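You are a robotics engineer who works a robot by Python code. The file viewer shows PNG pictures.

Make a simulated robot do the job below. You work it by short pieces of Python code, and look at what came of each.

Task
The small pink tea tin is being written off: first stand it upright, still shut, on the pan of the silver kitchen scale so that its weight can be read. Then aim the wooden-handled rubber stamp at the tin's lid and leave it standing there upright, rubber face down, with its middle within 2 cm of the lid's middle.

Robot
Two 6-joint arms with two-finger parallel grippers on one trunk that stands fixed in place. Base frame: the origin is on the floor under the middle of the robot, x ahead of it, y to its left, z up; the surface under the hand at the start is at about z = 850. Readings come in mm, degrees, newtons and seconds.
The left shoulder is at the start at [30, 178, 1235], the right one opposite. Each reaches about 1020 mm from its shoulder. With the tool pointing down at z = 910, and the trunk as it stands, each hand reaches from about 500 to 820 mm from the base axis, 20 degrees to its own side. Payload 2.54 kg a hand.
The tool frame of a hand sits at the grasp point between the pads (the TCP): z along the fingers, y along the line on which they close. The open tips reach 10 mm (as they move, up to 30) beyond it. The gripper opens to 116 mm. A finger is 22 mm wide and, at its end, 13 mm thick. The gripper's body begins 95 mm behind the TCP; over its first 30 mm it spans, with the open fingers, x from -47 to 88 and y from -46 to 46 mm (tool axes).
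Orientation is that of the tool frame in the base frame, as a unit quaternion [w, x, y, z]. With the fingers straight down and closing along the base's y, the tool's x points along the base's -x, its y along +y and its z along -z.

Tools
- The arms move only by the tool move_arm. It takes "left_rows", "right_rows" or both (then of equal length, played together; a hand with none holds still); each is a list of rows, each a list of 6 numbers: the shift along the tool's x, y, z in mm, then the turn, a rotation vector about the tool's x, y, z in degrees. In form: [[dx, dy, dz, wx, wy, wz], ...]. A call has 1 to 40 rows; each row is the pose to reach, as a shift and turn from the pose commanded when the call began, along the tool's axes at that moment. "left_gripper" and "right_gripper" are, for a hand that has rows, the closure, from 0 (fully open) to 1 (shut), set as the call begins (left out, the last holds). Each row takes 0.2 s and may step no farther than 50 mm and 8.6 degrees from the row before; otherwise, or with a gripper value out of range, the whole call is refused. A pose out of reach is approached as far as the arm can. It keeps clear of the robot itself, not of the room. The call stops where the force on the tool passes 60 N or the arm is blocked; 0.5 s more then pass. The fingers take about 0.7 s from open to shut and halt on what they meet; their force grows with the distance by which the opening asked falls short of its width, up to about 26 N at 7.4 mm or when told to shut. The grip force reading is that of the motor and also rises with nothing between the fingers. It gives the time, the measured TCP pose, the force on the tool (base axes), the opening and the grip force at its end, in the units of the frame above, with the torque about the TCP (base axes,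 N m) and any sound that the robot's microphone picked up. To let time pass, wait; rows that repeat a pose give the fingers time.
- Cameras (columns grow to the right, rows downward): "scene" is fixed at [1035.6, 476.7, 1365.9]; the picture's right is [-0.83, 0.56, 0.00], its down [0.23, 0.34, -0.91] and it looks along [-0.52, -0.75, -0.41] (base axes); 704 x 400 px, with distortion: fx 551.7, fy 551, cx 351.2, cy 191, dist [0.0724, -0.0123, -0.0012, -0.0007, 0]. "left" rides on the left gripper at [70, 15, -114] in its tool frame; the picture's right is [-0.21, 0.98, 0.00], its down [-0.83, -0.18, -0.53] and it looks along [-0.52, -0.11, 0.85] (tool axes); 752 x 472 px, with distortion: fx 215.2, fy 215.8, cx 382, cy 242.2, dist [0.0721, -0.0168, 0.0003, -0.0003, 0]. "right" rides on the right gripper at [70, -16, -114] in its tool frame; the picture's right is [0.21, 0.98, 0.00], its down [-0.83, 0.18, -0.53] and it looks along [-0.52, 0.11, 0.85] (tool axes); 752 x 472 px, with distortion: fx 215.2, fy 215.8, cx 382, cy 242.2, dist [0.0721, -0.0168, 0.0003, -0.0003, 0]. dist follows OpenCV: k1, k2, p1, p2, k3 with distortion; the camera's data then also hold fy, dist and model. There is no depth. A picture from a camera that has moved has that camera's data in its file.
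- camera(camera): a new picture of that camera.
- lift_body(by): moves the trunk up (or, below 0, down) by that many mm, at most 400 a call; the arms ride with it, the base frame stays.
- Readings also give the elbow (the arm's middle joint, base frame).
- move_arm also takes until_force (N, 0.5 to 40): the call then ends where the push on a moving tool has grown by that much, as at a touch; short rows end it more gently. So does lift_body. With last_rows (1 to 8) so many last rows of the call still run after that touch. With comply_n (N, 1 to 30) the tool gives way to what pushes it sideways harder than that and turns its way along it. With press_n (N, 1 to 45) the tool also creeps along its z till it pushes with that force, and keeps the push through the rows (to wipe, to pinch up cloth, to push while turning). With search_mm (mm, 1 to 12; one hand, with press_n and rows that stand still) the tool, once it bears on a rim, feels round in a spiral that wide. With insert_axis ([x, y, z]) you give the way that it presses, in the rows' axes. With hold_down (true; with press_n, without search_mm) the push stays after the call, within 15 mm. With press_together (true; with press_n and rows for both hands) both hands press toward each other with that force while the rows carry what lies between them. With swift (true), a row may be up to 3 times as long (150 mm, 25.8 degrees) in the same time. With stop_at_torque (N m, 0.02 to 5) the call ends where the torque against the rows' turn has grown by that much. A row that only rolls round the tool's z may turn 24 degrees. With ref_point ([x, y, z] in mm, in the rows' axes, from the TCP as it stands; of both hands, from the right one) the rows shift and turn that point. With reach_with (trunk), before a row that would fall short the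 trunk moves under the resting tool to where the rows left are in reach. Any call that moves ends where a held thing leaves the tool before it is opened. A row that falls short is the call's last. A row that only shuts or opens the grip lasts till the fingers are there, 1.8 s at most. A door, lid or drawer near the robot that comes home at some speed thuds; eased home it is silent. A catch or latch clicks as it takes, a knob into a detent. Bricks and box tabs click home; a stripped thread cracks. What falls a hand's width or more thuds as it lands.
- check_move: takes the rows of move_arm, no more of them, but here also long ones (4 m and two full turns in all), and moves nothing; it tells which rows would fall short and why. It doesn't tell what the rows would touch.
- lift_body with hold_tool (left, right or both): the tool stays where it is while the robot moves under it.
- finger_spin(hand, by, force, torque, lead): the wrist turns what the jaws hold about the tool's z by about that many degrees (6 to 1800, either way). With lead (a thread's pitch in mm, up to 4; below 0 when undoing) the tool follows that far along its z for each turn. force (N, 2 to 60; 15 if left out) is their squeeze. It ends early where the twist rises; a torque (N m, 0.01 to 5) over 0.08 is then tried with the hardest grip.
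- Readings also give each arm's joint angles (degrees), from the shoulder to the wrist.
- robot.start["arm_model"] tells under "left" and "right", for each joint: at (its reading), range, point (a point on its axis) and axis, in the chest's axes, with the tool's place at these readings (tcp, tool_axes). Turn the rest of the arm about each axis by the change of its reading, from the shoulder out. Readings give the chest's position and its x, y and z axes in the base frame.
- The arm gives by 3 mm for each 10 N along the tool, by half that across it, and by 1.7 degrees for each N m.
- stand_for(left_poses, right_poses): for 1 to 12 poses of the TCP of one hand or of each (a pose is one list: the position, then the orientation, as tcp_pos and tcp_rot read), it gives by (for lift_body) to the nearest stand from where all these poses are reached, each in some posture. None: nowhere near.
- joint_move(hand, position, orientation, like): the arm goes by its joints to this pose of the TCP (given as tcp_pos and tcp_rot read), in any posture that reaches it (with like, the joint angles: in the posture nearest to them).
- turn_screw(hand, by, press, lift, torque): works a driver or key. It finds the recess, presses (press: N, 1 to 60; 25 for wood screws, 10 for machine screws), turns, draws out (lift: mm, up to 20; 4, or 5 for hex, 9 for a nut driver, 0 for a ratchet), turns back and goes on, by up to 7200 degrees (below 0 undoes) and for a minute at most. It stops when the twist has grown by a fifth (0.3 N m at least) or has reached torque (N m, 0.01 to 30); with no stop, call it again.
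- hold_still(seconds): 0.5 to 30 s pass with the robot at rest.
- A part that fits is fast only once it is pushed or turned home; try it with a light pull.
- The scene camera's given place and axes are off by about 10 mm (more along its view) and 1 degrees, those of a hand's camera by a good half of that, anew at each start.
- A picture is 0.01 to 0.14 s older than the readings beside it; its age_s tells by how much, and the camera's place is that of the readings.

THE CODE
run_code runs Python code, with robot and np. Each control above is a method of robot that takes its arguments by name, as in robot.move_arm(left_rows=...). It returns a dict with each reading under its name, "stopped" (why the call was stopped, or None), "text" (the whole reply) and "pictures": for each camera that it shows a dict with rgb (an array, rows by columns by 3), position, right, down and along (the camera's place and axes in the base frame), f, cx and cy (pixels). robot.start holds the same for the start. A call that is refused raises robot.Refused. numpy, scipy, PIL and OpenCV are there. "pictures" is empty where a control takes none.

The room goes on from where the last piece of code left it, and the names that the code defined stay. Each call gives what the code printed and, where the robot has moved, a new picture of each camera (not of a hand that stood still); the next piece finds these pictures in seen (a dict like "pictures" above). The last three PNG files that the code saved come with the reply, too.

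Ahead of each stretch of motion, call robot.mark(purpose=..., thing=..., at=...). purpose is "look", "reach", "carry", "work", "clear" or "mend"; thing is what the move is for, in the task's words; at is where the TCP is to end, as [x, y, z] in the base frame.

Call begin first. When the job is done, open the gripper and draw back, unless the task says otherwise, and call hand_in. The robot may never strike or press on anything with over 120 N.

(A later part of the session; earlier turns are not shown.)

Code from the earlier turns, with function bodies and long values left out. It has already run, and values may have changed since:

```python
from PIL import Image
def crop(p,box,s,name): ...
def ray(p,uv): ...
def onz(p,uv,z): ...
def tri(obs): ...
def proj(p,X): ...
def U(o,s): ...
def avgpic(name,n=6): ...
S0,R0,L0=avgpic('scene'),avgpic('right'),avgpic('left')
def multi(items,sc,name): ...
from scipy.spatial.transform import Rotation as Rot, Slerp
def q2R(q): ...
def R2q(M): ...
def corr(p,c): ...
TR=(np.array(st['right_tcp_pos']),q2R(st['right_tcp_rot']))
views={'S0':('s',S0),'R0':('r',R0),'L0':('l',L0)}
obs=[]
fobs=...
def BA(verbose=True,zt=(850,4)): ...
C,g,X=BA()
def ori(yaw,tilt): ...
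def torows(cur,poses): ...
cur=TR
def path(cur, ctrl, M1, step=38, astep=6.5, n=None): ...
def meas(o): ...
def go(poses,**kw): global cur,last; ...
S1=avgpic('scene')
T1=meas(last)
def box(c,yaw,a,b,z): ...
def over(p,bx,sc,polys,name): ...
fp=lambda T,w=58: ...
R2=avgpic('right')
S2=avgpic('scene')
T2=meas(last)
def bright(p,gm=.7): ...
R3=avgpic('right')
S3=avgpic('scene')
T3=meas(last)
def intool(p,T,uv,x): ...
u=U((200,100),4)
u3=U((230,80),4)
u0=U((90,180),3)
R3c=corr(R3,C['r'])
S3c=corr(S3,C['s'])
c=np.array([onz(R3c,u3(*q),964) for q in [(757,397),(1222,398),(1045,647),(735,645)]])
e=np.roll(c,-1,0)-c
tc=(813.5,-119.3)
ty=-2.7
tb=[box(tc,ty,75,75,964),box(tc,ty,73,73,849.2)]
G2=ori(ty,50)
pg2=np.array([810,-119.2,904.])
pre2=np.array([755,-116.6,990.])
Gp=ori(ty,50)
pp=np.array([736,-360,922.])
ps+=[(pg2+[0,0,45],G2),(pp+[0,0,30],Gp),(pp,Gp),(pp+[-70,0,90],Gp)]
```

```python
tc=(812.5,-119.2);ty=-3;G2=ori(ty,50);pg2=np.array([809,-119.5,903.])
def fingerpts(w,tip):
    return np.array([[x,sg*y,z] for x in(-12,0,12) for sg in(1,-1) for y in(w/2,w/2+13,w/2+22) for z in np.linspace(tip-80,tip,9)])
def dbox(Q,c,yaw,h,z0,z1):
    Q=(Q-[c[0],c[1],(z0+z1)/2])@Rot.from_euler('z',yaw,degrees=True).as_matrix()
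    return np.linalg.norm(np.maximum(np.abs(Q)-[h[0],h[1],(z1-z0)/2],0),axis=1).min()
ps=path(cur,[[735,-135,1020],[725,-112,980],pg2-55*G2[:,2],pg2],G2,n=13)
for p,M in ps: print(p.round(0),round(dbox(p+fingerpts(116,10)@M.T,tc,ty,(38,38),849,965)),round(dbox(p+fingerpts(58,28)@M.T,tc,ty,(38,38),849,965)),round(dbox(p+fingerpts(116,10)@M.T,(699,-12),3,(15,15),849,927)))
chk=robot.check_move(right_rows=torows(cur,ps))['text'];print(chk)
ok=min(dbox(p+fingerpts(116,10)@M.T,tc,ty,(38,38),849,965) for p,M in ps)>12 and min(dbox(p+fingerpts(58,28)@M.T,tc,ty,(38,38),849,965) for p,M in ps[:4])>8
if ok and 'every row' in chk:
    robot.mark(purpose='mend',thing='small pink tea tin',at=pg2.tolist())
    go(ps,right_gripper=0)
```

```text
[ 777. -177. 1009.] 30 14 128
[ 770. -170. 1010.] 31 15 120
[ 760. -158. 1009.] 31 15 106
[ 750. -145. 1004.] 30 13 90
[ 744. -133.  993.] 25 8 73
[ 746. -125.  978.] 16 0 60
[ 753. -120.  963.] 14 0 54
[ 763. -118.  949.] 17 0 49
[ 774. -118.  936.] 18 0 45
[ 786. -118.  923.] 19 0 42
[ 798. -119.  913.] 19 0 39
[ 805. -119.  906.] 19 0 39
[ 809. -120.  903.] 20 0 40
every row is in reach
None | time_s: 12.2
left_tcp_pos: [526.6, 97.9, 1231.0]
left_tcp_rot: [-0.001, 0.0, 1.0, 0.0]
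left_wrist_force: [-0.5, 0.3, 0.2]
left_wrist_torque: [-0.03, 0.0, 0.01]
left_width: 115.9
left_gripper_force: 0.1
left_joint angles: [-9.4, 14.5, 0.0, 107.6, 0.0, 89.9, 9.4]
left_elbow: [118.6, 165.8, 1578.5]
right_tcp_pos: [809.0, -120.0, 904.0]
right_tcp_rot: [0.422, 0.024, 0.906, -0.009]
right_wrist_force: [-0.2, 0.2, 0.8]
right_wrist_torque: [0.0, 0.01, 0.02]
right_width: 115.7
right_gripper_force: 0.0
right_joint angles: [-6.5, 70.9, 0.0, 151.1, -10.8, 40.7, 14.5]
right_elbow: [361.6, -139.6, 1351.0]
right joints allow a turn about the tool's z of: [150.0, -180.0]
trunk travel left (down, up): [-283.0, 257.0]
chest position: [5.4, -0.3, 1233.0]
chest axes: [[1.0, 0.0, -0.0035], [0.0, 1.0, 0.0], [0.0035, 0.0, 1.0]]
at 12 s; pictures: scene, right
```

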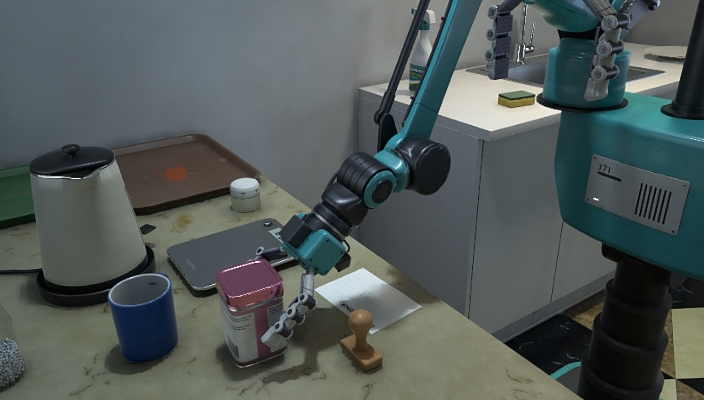

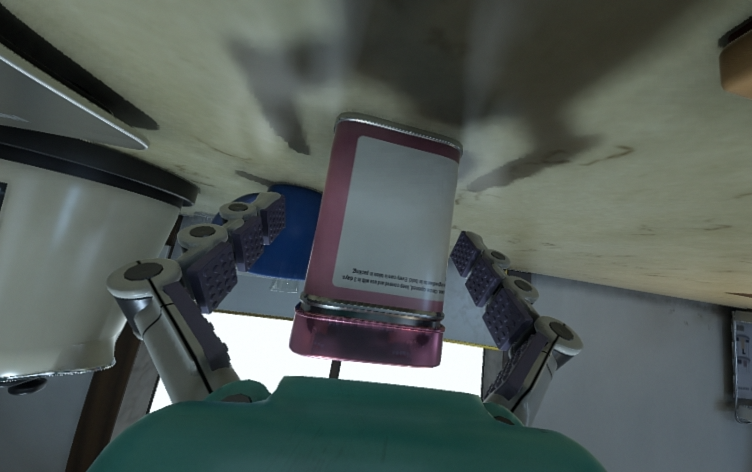

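```python
def go(poses,**kw):
    global cur,last
    last=robot.move_arm(right_rows=torows(cur,poses),**kw)
    cur=poses[-1] if last['stopped'] is None else meas(last)
    print('stopped:',last['stopped']);print('\n'.join(x for x in last['text'].split('\n') if not x.startswith(('left','chest','trunk','right joints','right_elbow'))));return last
go([cur],right_gripper=1)
R4=robot.camera(camera='right')['pictures']['right']
if 64<last['right_width']<82:
    robot.mark(purpose='carry',thing='small pink tea tin',at=[736,-360,921])
    go([(pg2+[0,0,z],G2) for z in (3,9,17,25,30)])
    R5=robot.camera(camera='right')['pictures']['right']
    multi([(bright(R4),(220,90,530,400)),(bright(R5),(220,90,530,400))],2,'a.png')
```

```text
stopped: None
time_s: 13.3
right_tcp_pos: [808.8, -119.6, 904.3]
right_tcp_rot: [0.422, 0.023, 0.906, -0.008]
right_wrist_force: [0.8, -0.3, -0.7]
right_mean force: [-0.25, -0.02, -0.05]
right_wrist_torque: [-0.01, -0.05, -0.04]
right_width: 74.0
right_gripper_force: 25.5
right_joint angles: [-6.6, 70.8, 0.0, 151.1, -11.0, 40.8, 14.6]
stopped: None
time_s: 14.8
right_tcp_pos: [809.1, -121.2, 932.1]
right_tcp_rot: [0.421, 0.023, 0.907, -0.009]
right_wrist_force: [-0.7, 0.5, -2.1]
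right_wrist_torque: [0.01, 0.01, -0.01]
right_width: 74.0
right_gripper_force: 26.2
right_joint angles: [-6.5, 66.8, 0.0, 149.2, -10.8, 40.9, 14.4]
at 15 s; pictures: scene, right, a.png
```

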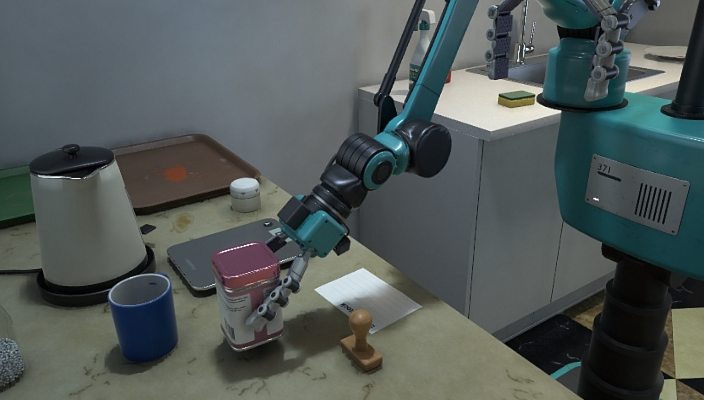

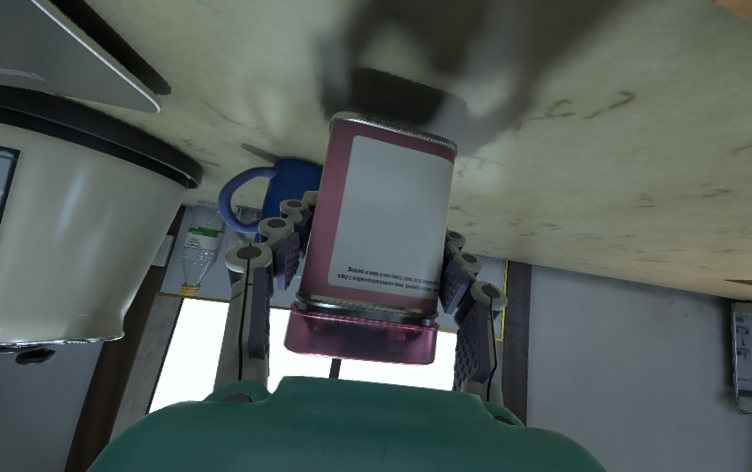

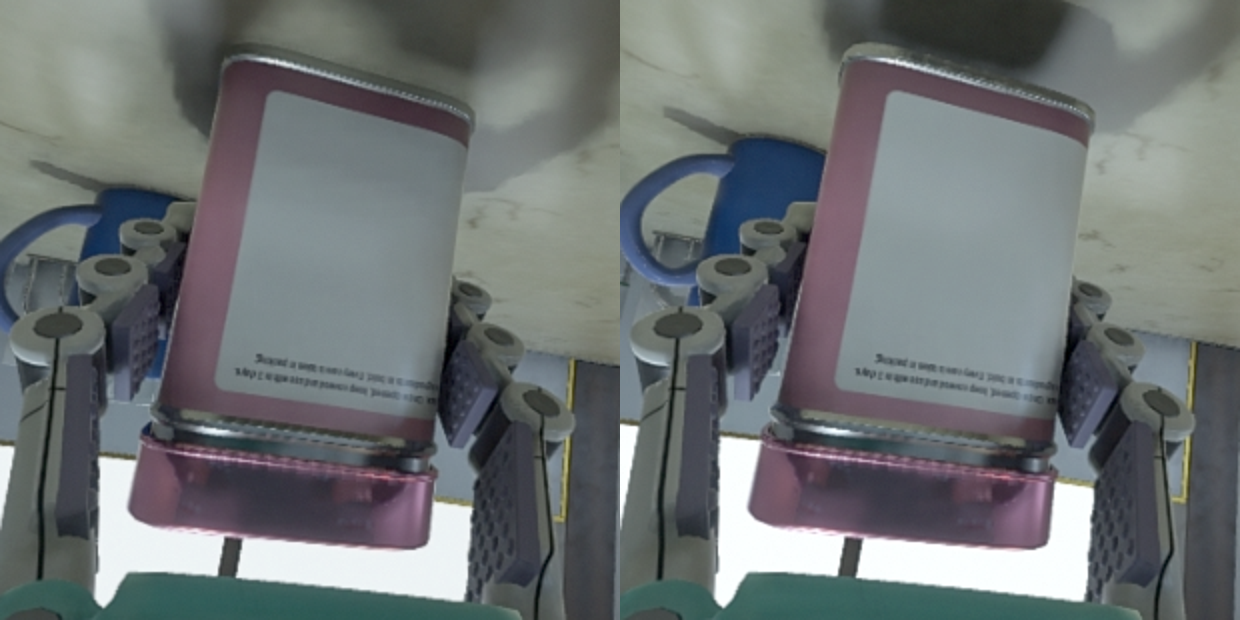

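```python
pp=np.array([735,-360,921.])
ps=path(cur,[[805,-125,965],[745,-260,960],pp+[0,0,45],pp+[0,0,10]],G2,step=26)
chk=robot.check_move(right_rows=torows(cur,ps))['text'];print(chk,[p.round(0).tolist() for p,_ in ps])
if 'every row' in chk:
    robot.mark(purpose='carry',thing='small pink tea tin',at=pp.tolist())
    go(ps)
    if last['stopped'] is None:
        R6=robot.camera(camera='right')['pictures']['right']
        go([(pp+[0,0,z],G2) for z in np.arange(8,-7,-1.5)],until_force=2.5)
        R7=robot.camera(camera='right')['pictures']['right']
        multi([(bright(R6),(220,60,530,400)),(bright(R7),(220,60,530,400))],2,'a.png')
```

```text
every row is in reach [[808.0, -122.0, 938.0], [803.0, -132.0, 945.0], [796.0, -150.0, 951.0], [787.0, -172.0, 955.0], [779.0, -194.0, 957.0], [771.0, -216.0, 959.0], [764.0, -239.0, 959.0], [757.0, -262.0, 959.0], [751.0, -285.0, 958.0], [745.0, -308.0, 956.0], [740.0, -331.0, 953.0], [736.0, -350.0, 946.0], [735.0, -359.0, 937.0], [735.0, -360.0, 931.0]]
stopped: None
time_s: 18.9
right_tcp_pos: [734.7, -358.9, 930.5]
right_tcp_rot: [0.421, 0.025, 0.906, -0.009]
right_wrist_force: [-0.2, 0.7, -1.4]
right_wrist_torque: [0.03, 0.0, 0.0]
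right_width: 74.0
right_gripper_force: 25.9
right_joint angles: [18.5, 63.5, 0.0, 157.5, 17.9, 42.5, -23.4]
stopped: stopped in row 8 (right hand): the force on the tool changed by as much as was asked; the commanded pose now lies on the row's line, as far along as the tool got
time_s: 20.9
right_tcp_pos: [734.5, -360.4, 920.6]
right_tcp_rot: [0.422, 0.024, 0.906, -0.009]
right_wrist_force: [0.0, 0.1, -0.2]
right_wrist_torque: [-0.02, -0.05, 0.02]
right_width: 74.0
right_gripper_force: 25.6
right_joint angles: [18.5, 64.7, 0.0, 158.0, 18.0, 42.4, -23.5]
stopped in row 8 (right hand): the force on the tool changed by as much as was asked; the commanded pose now lies on the row's line, as far along as the tool got
at 21 s; pictures: scene, right, a.png
```

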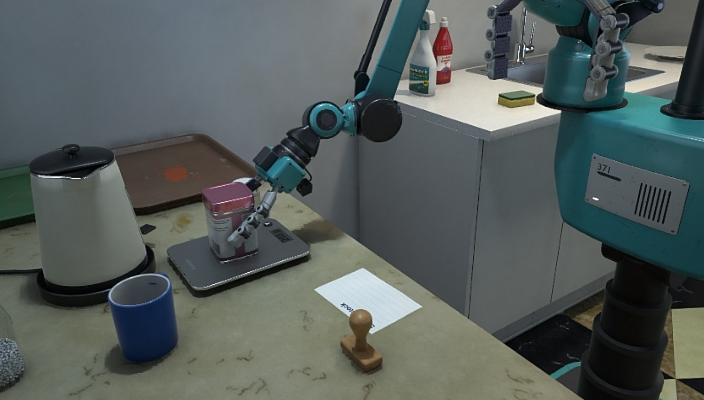

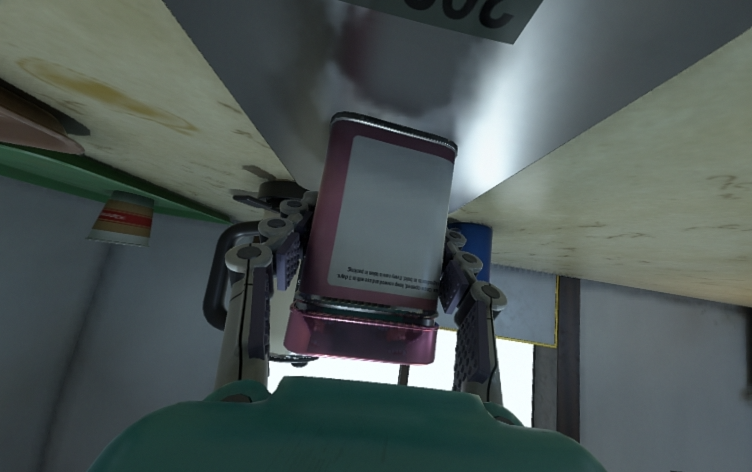

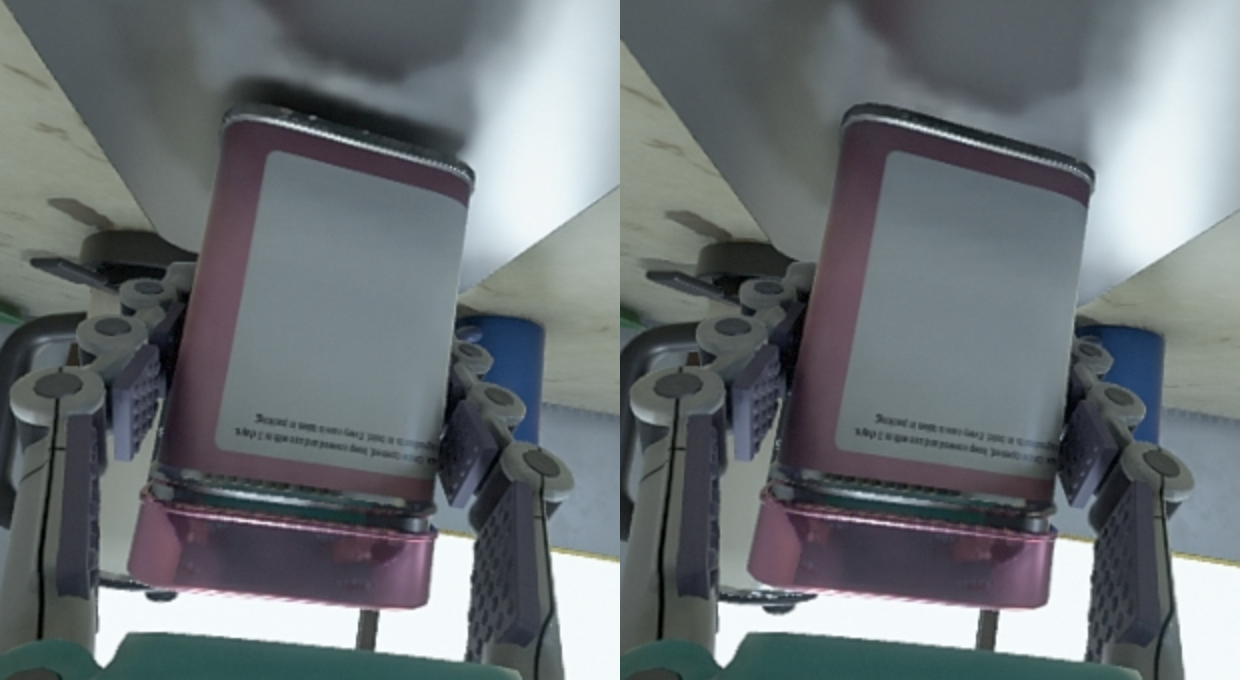

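```python
tin=(738,-360.3)
Gs=ori(0,0);sg=np.array([698,-12.5,929.])
cl=np.array([678,-357,1008.]);Gc=ori(-2,35)
p1=path(cur,[cur[0]-50*G2[:,2],cl],Gc,step=30)
p2=path(p1[-1],[[660,-330,1050],sg+[0,-40,125],sg+[0,0,62]],Gs)
print([round(dbox(p+fingerpts(116,10)@M.T,tin,-3,(38,38),866,982)) for p,M in p1+p2])
chk=robot.check_move(right_rows=torows(cur,p1+p2+[(sg,Gs),([720,-200,1090],Gs),([738,-360,1090],Gs),([738,-360,1055],Gs),([738,-360,1150],Gs)]))['text'];print(chk)
if 'every row' in chk:
    robot.mark(purpose='clear',thing='small pink tea tin',at=cl.tolist())
    go([cur],right_gripper=0)
    go(p1)
    R8=robot.camera(camera='right')['pictures']['right']
    robot.mark(purpose='reach',thing='wooden-handled rubber stamp',at=sg.tolist())
    go(p2)
    crop(bright(R8),(150,0,600,400),2,'a.png')
```

```text
[20, 20, 20, 23, 31, 33, 39, 46, 51, 53, 66, 90, 119, 149, 180, 206, 222, 228]
every row is in reach
stopped: None
time_s: 21.6
right_tcp_pos: [734.2, -360.4, 920.5]
right_tcp_rot: [0.422, 0.023, 0.906, -0.008]
right_wrist_force: [-0.3, -0.1, -0.1]
right_mean force: [-0.09, -0.09, 0.19]
right_wrist_torque: [-0.02, -0.01, 0.03]
right_width: 116.2
right_gripper_force: 0.1
right_joint angles: [18.5, 64.7, 0.0, 158.0, 18.0, 42.4, -23.5]
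stopped: None
time_s: 23.2
right_tcp_pos: [678.1, -356.7, 1008.8]
right_tcp_rot: [0.301, 0.019, 0.954, -0.006]
right_wrist_force: [0.1, -0.3, -0.4]
right_wrist_torque: [-0.01, 0.01, -0.02]
right_width: 116.2
right_gripper_force: 0.1
right_joint angles: [18.7, 45.2, 0.0, 146.2, 11.3, 56.5, -19.9]
stopped: None
time_s: 27.1
right_tcp_pos: [697.0, -13.4, 994.0]
right_tcp_rot: [0.002, -0.001, 1.0, -0.002]
right_wrist_force: [-0.2, -0.5, -0.6]
right_wrist_torque: [-0.02, -0.03, 0.0]
right_width: 116.2
right_gripper_force: 0.0
right_joint angles: [-14.0, 59.6, 0.0, 121.8, -0.3, 89.6, 13.9]
at 27 s; pictures: scene, right, a.png
```

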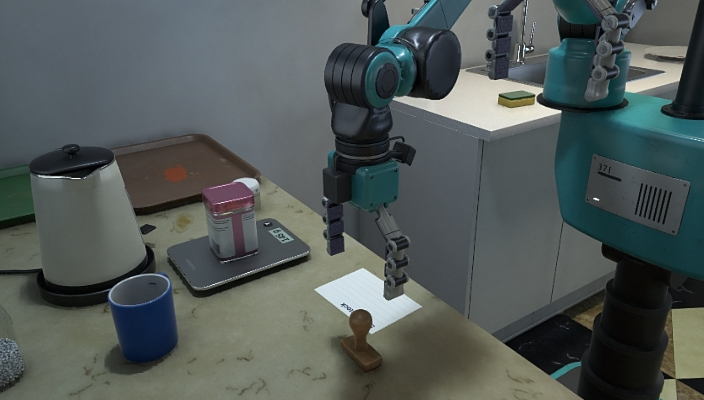

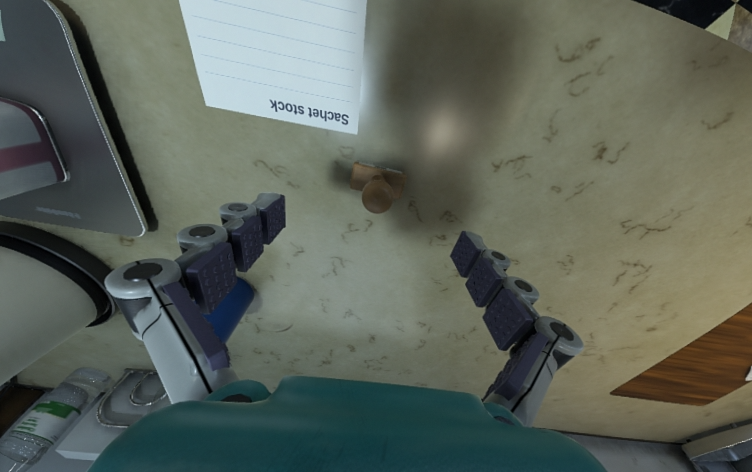

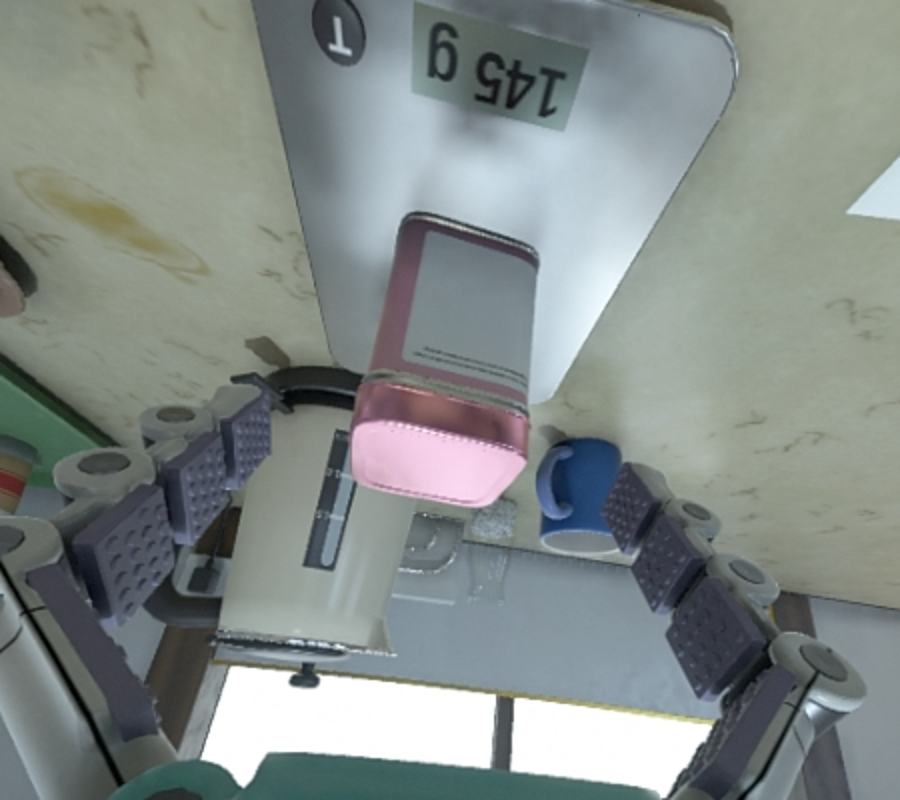

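```python
R9=avgpic('right');S9=avgpic('scene');L9=avgpic('left');T9=meas(last)
over(bright(corr(R9,C['r'])),(335,115,425,225),9,[np.array([X['knob']]),box((699,-12.4),0,27,57,867),np.array([X['C']])],'a.png')
tb=[box(tin,-3,75,75,981),box(tin,-3,73,73,866),np.array([[*tin,981]])]
over(bright(corr(S9,C['s'])),(160,170,320,300),7,tb,'b.png')
over(bright(corr(R8,C['r'])),(300,90,450,270),5,tb,'c.png')
```

```text
at 27 s; pictures: a.png, b.png, c.png
```

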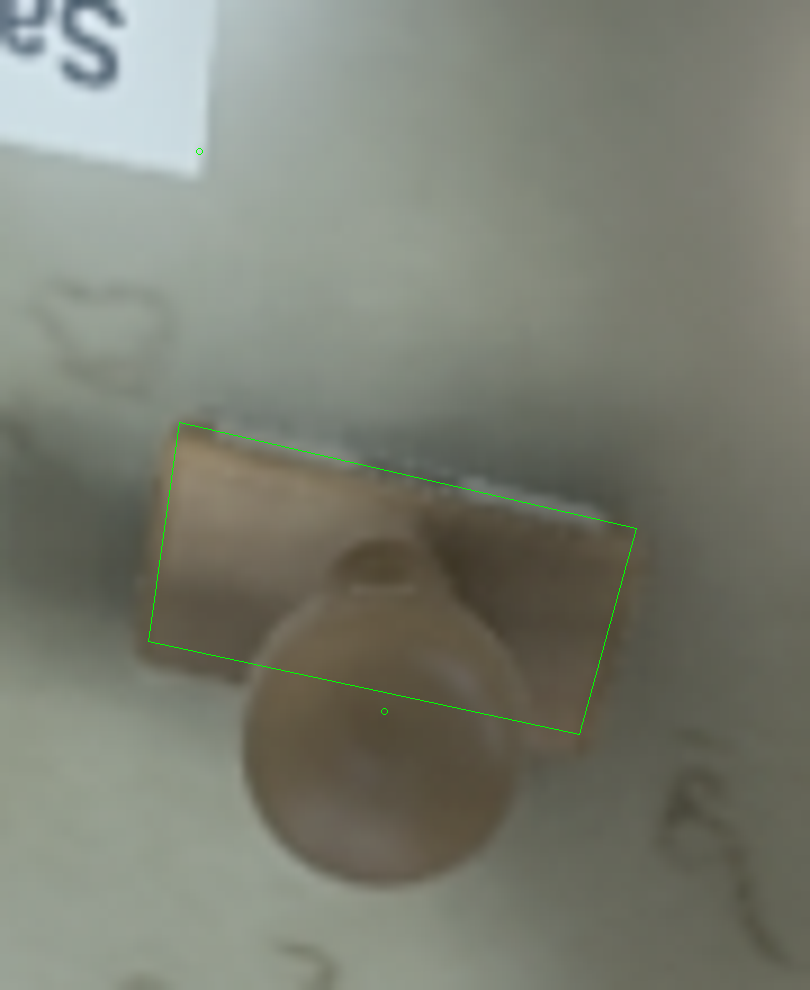

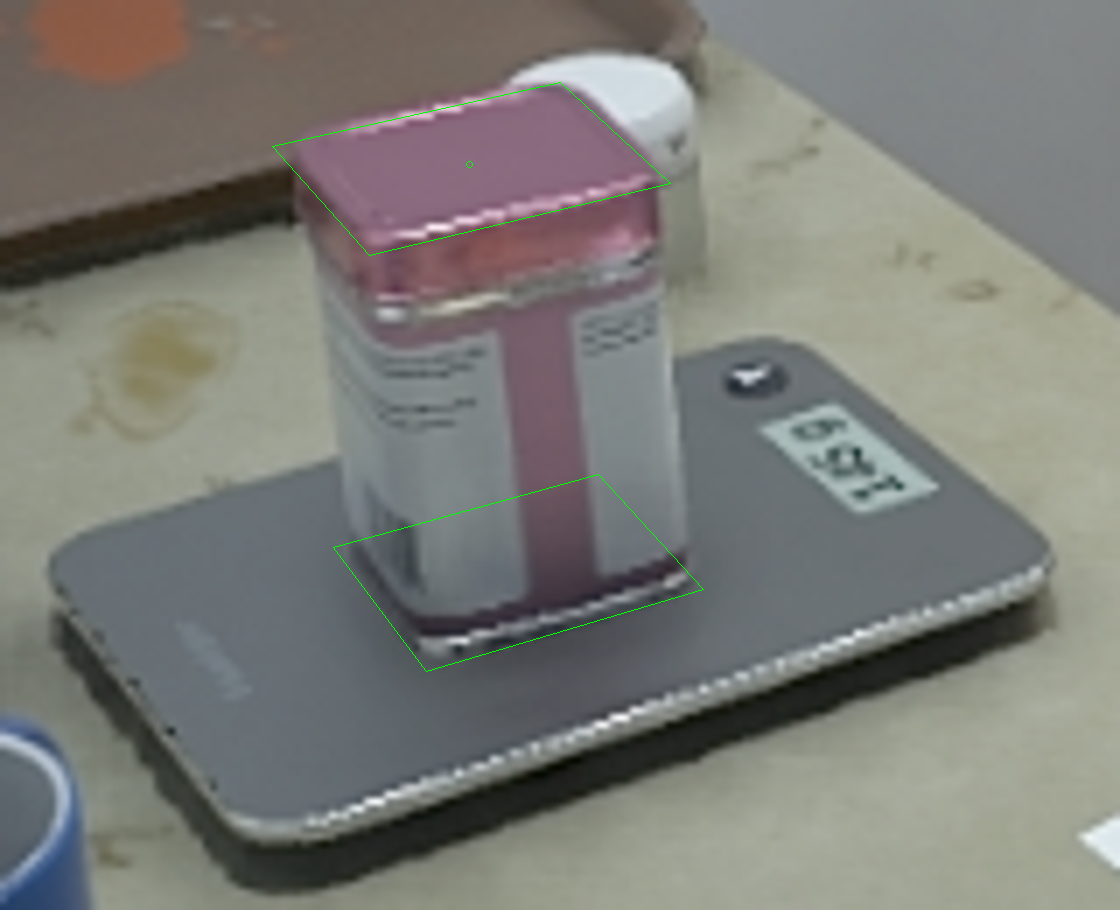

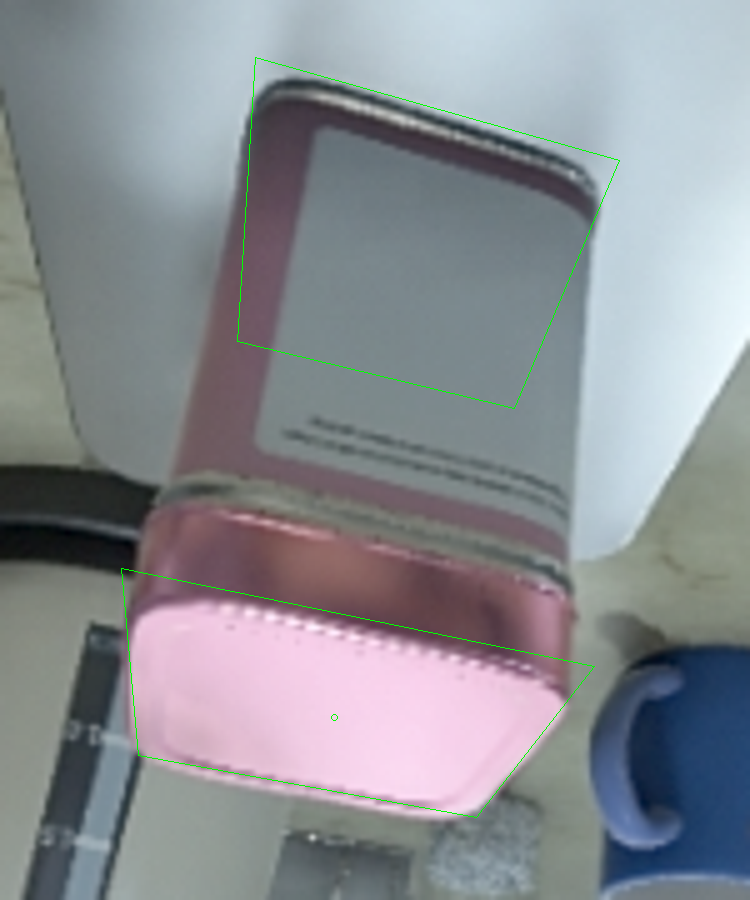

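```python
a9=U((335,115),9);s1=U((210,190),5);s7=U((200,275),7);l9=U((320,210),9)
views.update({'R9':('r',R9),'S1':('s',S1),'R8':('r',R8)})
obs=[o for o in obs if o[1]!='knob']
obs+=[('R9','knob',a9(381,749),.5),('S0','knob',s7(1125,315),.6),('L0','knob',l9(307,299),.5),('R9','C',a9(201,178),.5),('R9','D',(206,105.3),1)]
r8=U((150,0),2)
obs+=[('R8','btn',r8(339,32),1),('R8','d1',r8(590,50),.7),('R8','d2',r8(565,130),.7),('R8','d3',r8(412,92),.7)]
fobs+=[('S1',T1,-1,-1,s1(327,263)),('S1',T1,1,-1,s1(403,283))]
C,g,X=BA()
R9c=corr(R9,C['r']);print('knob dia',np.linalg.norm(X['knob']-R9c['position'])*np.arccos(ray(R9c,a9(243,750))[1]@ray(R9c,a9(520,750))[1]))
```

```text
{'s': array([ -2.92,  -0.13, -18.75,  -0.03,  -0.61,   0.86]), 'r': array([ 3.05,  2.25, -4.3 , -0.62,  0.63,  0.15]), 'l': array([ -2.27, -10.33,   0.41,  -0.3 ,   0.23,  -0.26])} [ 11.2   9.1  58.7 850.5] cost 14.789771015023174
A [ 568.2 -198.4  850.5]
B [557.3 -51.  850.4]
C [662.4 -43.3 850.5]
D [ 672.5 -190.8  850.5]
btn [ 644.5 -416.4  870.2]
d1 [ 632.3 -331.5  868.8]
d2 [ 655.9 -331.1  868.3]
d3 [ 656.  -391.   869.2]
knob [703.2 -11.8 912.8]
lid [836.1 -52.  964.1]
mug [ 932.3 -207.1  944.4]
[]
knob dia 29.864864980354906
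at 27 s; pictures: none, as the robot has not moved
```

```python
sg=np.array([703,-12,929.5])
robot.mark(purpose='reach',thing='wooden-handled rubber stamp',at=sg.tolist())
go(path(cur,[sg],Gs,n=5),right_gripper=0.5)
go([cur],right_gripper=1)
R10=avgpic('right',3);S10=avgpic('scene',3);T10=meas(last)
crop(bright(R10),(290,140,480,330),5,'a.png');crop(bright(S10),(310,250,420,390),7,'b.png')
```

```text
stopped: None
time_s: 28.6
right_tcp_pos: [702.3, -11.1, 931.1]
right_tcp_rot: [0.001, -0.001, 1.0, -0.003]
right_wrist_force: [0.6, 0.0, 0.6]
right_wrist_torque: [-0.01, 0.02, -0.06]
right_width: 58.3
right_gripper_force: 0.0
right_joint angles: [-14.0, 66.9, 0.0, 126.4, -0.3, 89.7, 13.9]
stopped: None
time_s: 29.6
right_tcp_pos: [702.4, -11.6, 931.2]
right_tcp_rot: [0.0, 0.0, 1.0, -0.003]
right_wrist_force: [1.3, -1.1, 1.6]
right_mean force: [0.23, 0.44, 1.22]
right_wrist_torque: [-0.01, -0.05, -0.04]
right_width: 31.0
right_gripper_force: 25.9
right_joint angles: [-14.0, 67.0, 0.0, 126.4, -0.4, 89.7, 13.9]
at 30 s; pictures: scene, right, a.png, b.png
```

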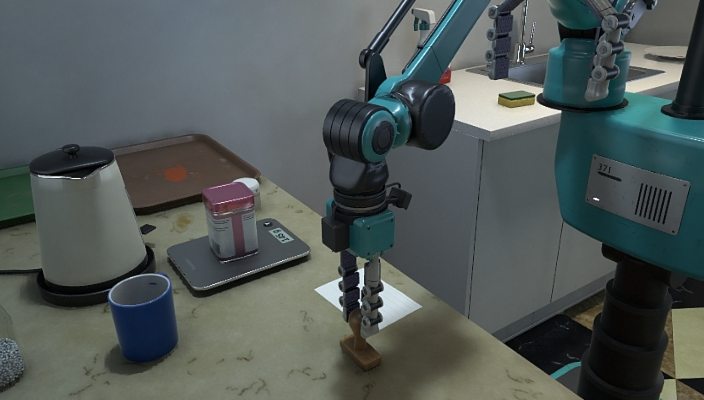

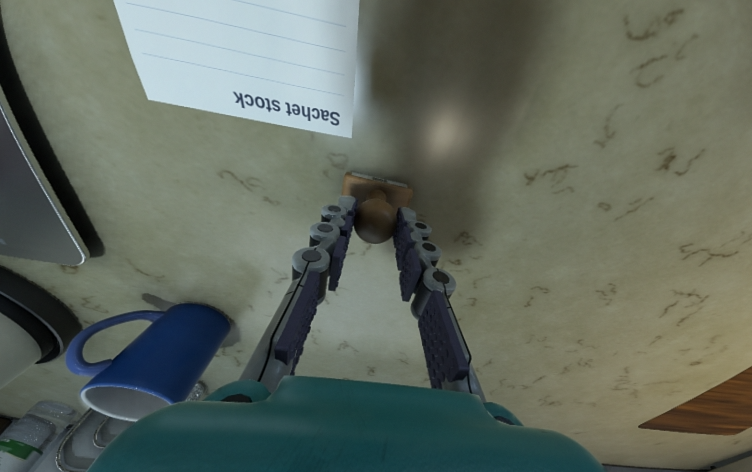

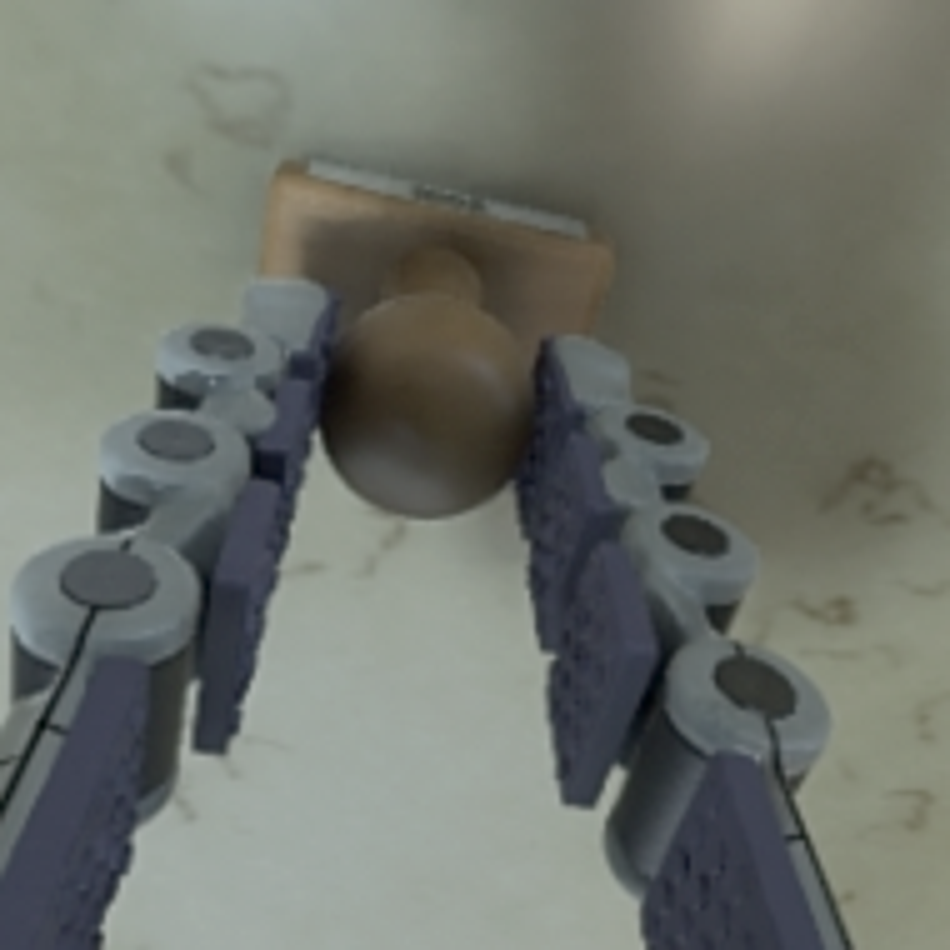

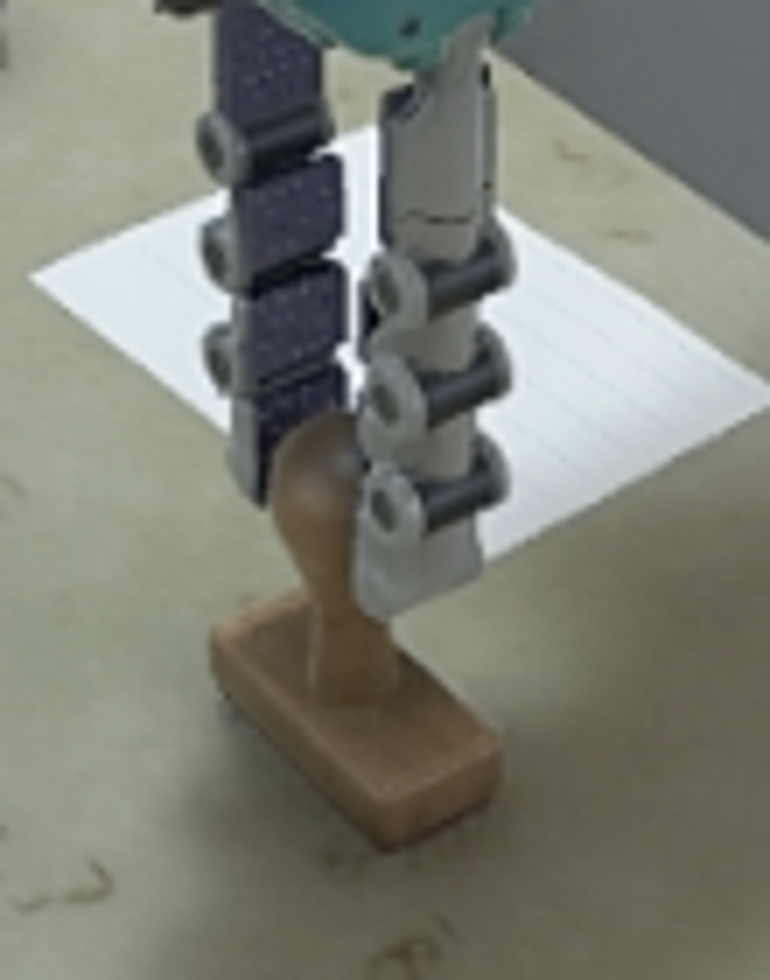

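```python
R8c=corr(R8,C['r']);S9c=corr(S9,C['s'])
c8=U((300,90),5);s9=U((160,170),7)
print('lid mid',tri([(R8c,c8(334,724)),(S9c,s9(474,163))]))
sp=np.array([740,-359.5,1061.]);Gt=ori(-3,0)
ps=path(cur,[sg+[0,0,120],[725,-180,1130],sp+[0,0,70],sp+[0,0,13]],Gt,step=29)
chk=robot.check_move(right_rows=torows(cur,ps))['text'];print(chk,[p.round(0).tolist() for p,_ in ps])
if 'every row' in chk:
    robot.mark(purpose='carry',thing='wooden-handled rubber stamp',at=sp.tolist())
    go(ps)
    R11=avgpic('right',3);S11=avgpic('scene',3);T11=meas(last)
    crop(bright(R11),(290,140,480,330),5,'a.png');crop(bright(S11),(170,100,300,270),6,'b.png')
```

```text
lid mid (array([ 739.1, -360.1,  982.8]), [0.1, 0.1])
every row is in reach [[703.0, -12.0, 935.0], [703.0, -13.0, 946.0], [704.0, -17.0, 961.0], [705.0, -24.0, 981.0], [706.0, -37.0, 1003.0], [708.0, -55.0, 1023.0], [711.0, -74.0, 1040.0], [713.0, -96.0, 1055.0], [716.0, -119.0, 1068.0], [718.0, -143.0, 1079.0], [721.0, -167.0, 1089.0], [724.0, -192.0, 1097.0], [726.0, -218.0, 1103.0], [729.0, -244.0, 1107.0], [732.0, -270.0, 1109.0], [734.0, -296.0, 1109.0], [737.0, -322.0, 1105.0], [738.0, -341.0, 1098.0], [740.0, -354.0, 1089.0], [740.0, -359.0, 1080.0], [740.0, -360.0, 1074.0]]
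stopped: None
time_s: 35.0
right_tcp_pos: [741.6, -357.3, 1077.0]
right_tcp_rot: [0.001, 0.027, 1.0, 0.0]
right_wrist_force: [-0.3, 0.6, -0.4]
right_wrist_torque: [0.0, 0.0, 0.02]
right_width: 31.0
right_gripper_force: 26.3
right_joint angles: [14.2, 61.7, 0.0, 103.5, 0.0, 89.6, -11.1]
at 35 s; pictures: scene, right, a.png, b.png
```

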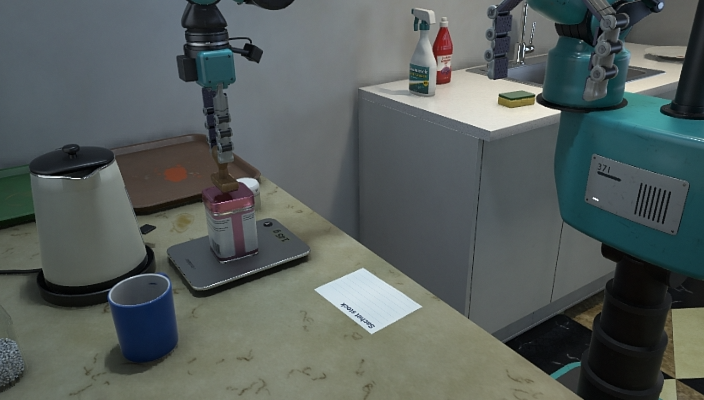

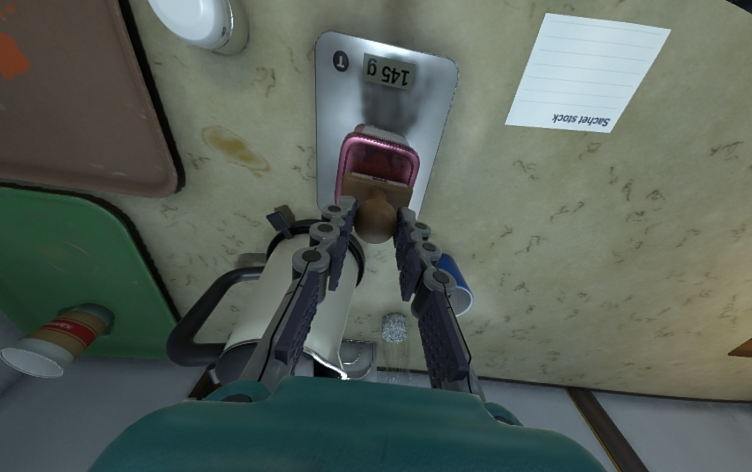

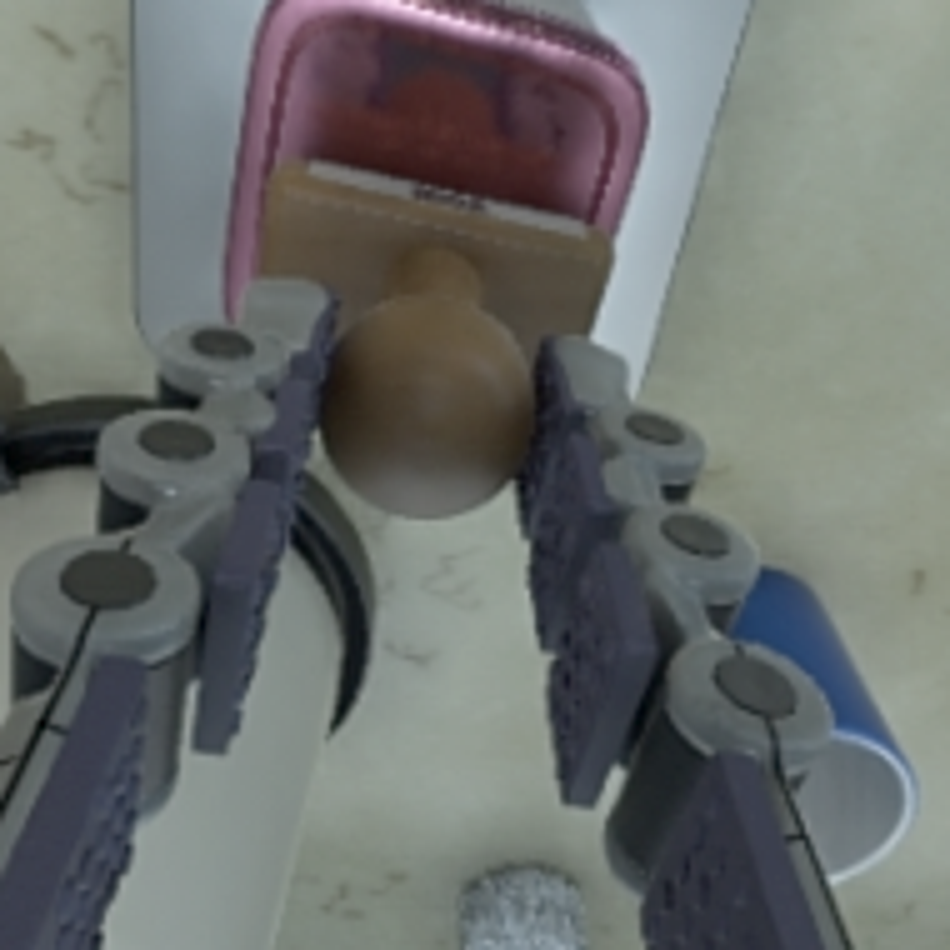

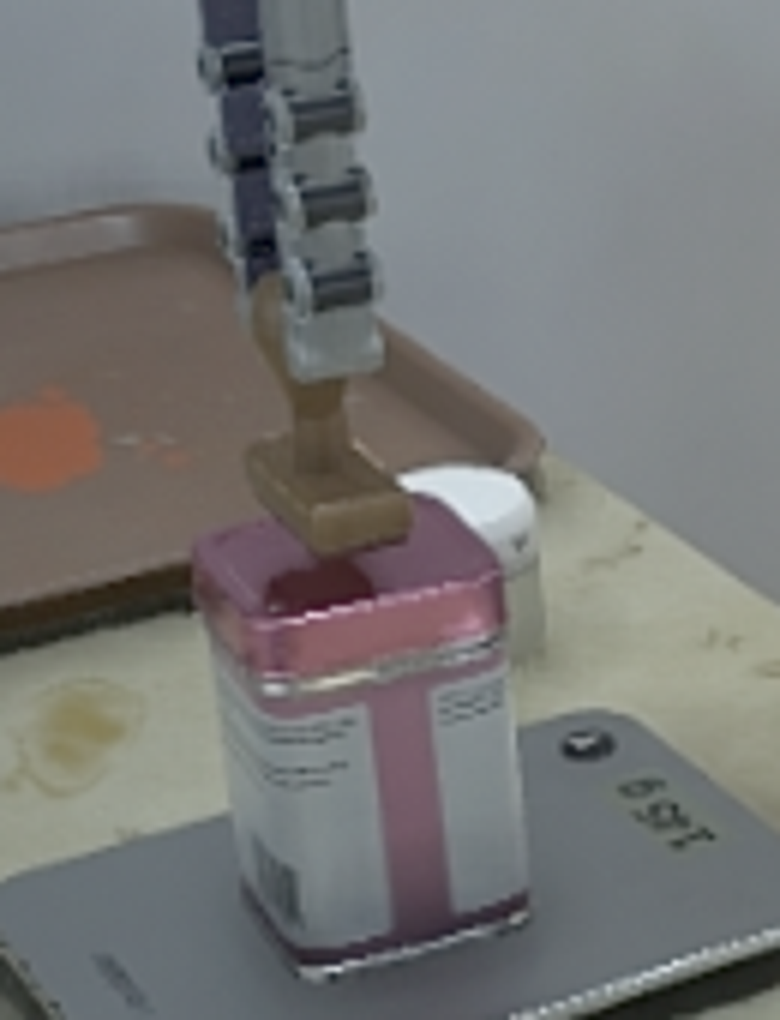

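```python
sp=np.array([737.5,-361,1060.])
robot.mark(purpose='carry',thing='wooden-handled rubber stamp',at=sp.tolist())
ps=[(np.array([739,-360.1,1071.]),Gt),(np.array([738,-360.7,1068.]),Gt)]+[(np.array([737.5,-361,z]),Gt) for z in np.arange(1066,1052,-1.4)]
go(ps,until_force=2)
R12=avgpic('right',3);S12=avgpic('scene',3)
crop(bright(R12),(290,20,480,300),4,'a.png');crop(bright(S12),(170,100,300,270),6,'b.png')
```

```text
stopped: stopped in row 8 (right hand): the force on the tool changed by as much as was asked; the commanded pose now lies on the row's line, as far along as the tool got
time_s: 37.1
right_tcp_pos: [738.7, -360.3, 1065.0]
right_tcp_rot: [0.0, 0.027, 1.0, 0.0]
right_wrist_force: [0.8, -0.2, 0.0]
right_wrist_torque: [-0.01, -0.01, 0.01]
right_width: 31.0
right_gripper_force: 26.0
right_joint angles: [14.4, 61.6, 0.0, 105.7, 0.0, 89.7, -11.3]
stopped in row 8 (right hand): the force on the tool changed by as much as was asked; the commanded pose now lies on the row's line, as far along as the tool got
at 37 s; pictures: scene, right, a.png, b.png
```

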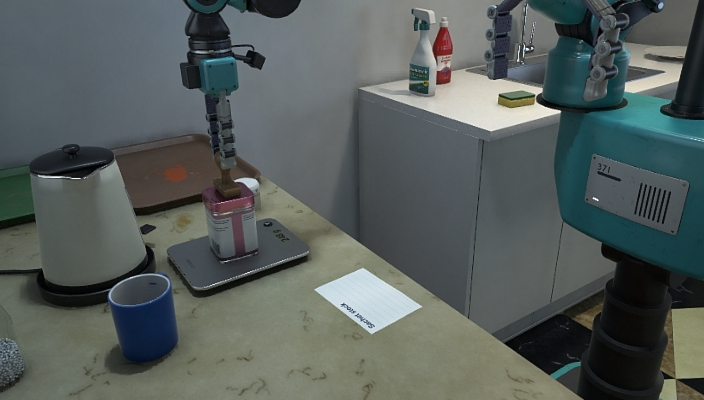

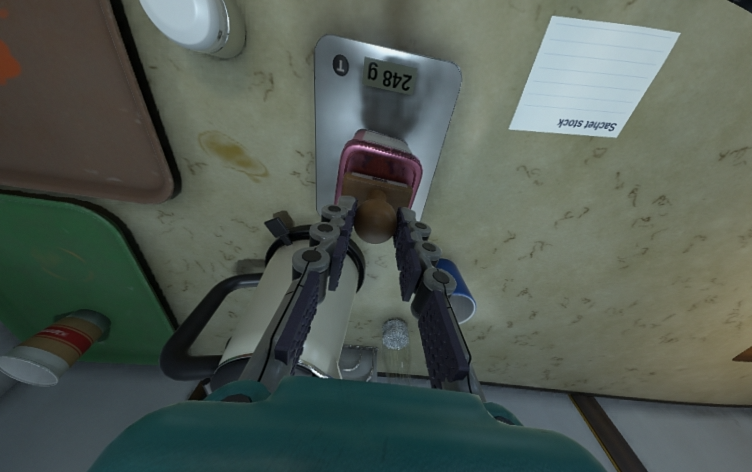

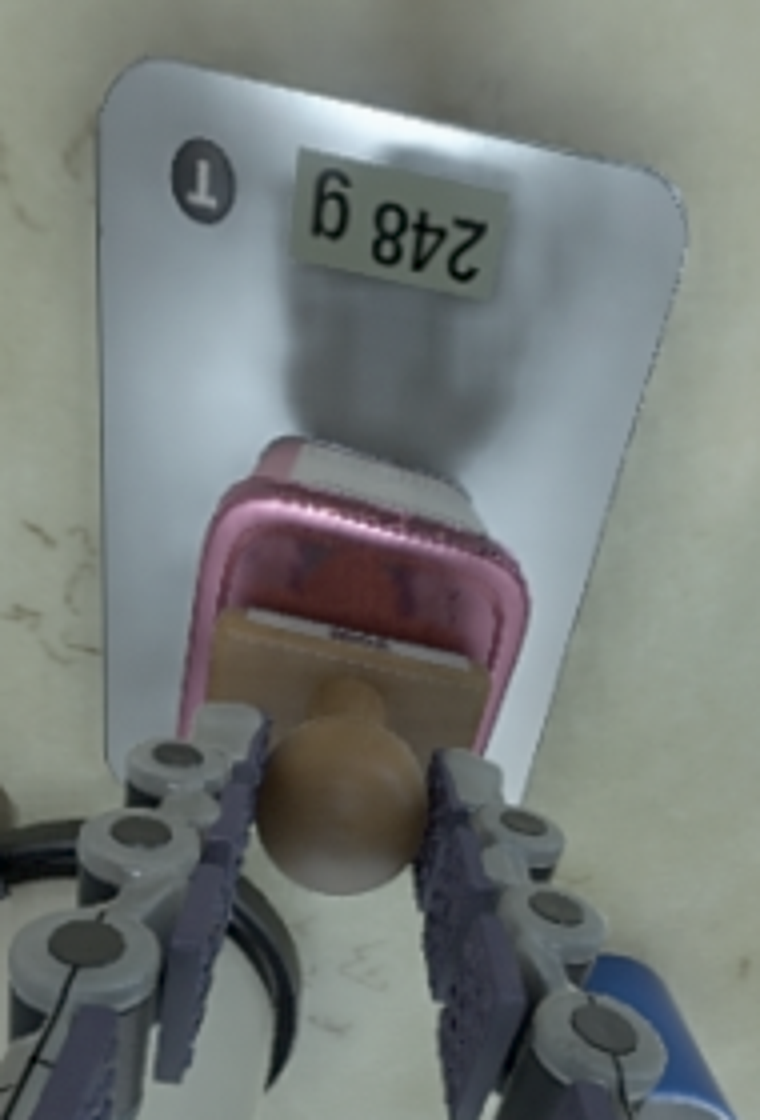

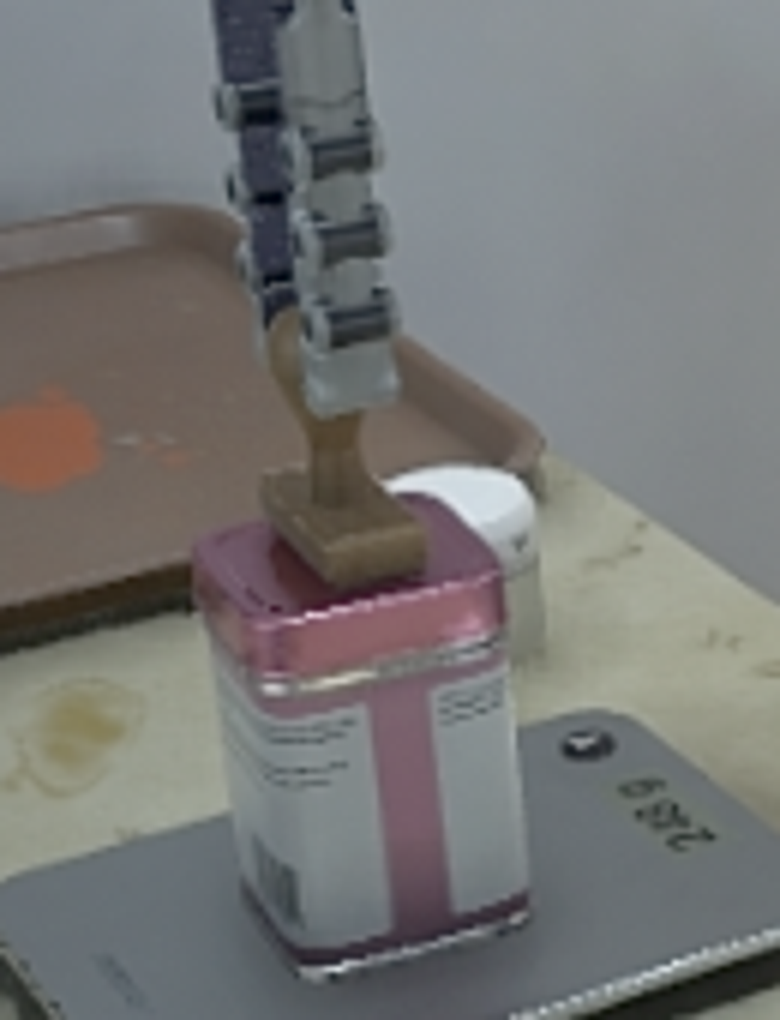

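```python
end=np.array([665,-345,1185.])
ps=path(cur,[cur[0]+[0,0,70],end],Gt,step=32)
chk=robot.check_move(right_rows=torows(cur,ps))['text'];print(chk)
if 'every row' in chk:
    robot.mark(purpose='clear',thing='wooden-handled rubber stamp',at=end.tolist())
    go([cur],right_gripper=0)
    go(ps)
    R13=avgpic('right',4);S13=avgpic('scene',4)
    crop(bright(R13),(300,90,460,300),5,'a.png');crop(bright(S13),(160,130,320,300),6,'b.png')
    Image.fromarray(np.clip(np.abs(S13['rgb'].astype(int)-S0['rgb'])*3,0,255).astype(np.uint8)).save('c.png')
```

```text
every row is in reach
stopped: None
time_s: 38.2
right_tcp_pos: [738.8, -360.9, 1065.1]
right_tcp_rot: [0.0, 0.027, 1.0, 0.001]
right_wrist_force: [0.3, -1.0, 0.4]
right_mean force: [-0.08, 0.09, 0.01]
right_wrist_torque: [0.0, 0.0, 0.01]
right_width: 116.0
right_gripper_force: 0.1
right_joint angles: [14.5, 61.9, 0.0, 105.5, 0.1, 89.9, -11.4]
stopped: None
time_s: 40.1
right_tcp_pos: [663.2, -343.7, 1186.7]
right_tcp_rot: [0.001, 0.027, 1.0, 0.001]
right_wrist_force: [0.0, 0.5, -0.9]
right_wrist_torque: [0.0, 0.03, -0.02]
right_width: 116.0
right_gripper_force: 0.1
right_joint angles: [14.8, 40.7, 0.0, 102.1, 0.1, 89.8, -11.6]
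at 40 s; pictures: scene, right, a.png, b.png, c.png
```

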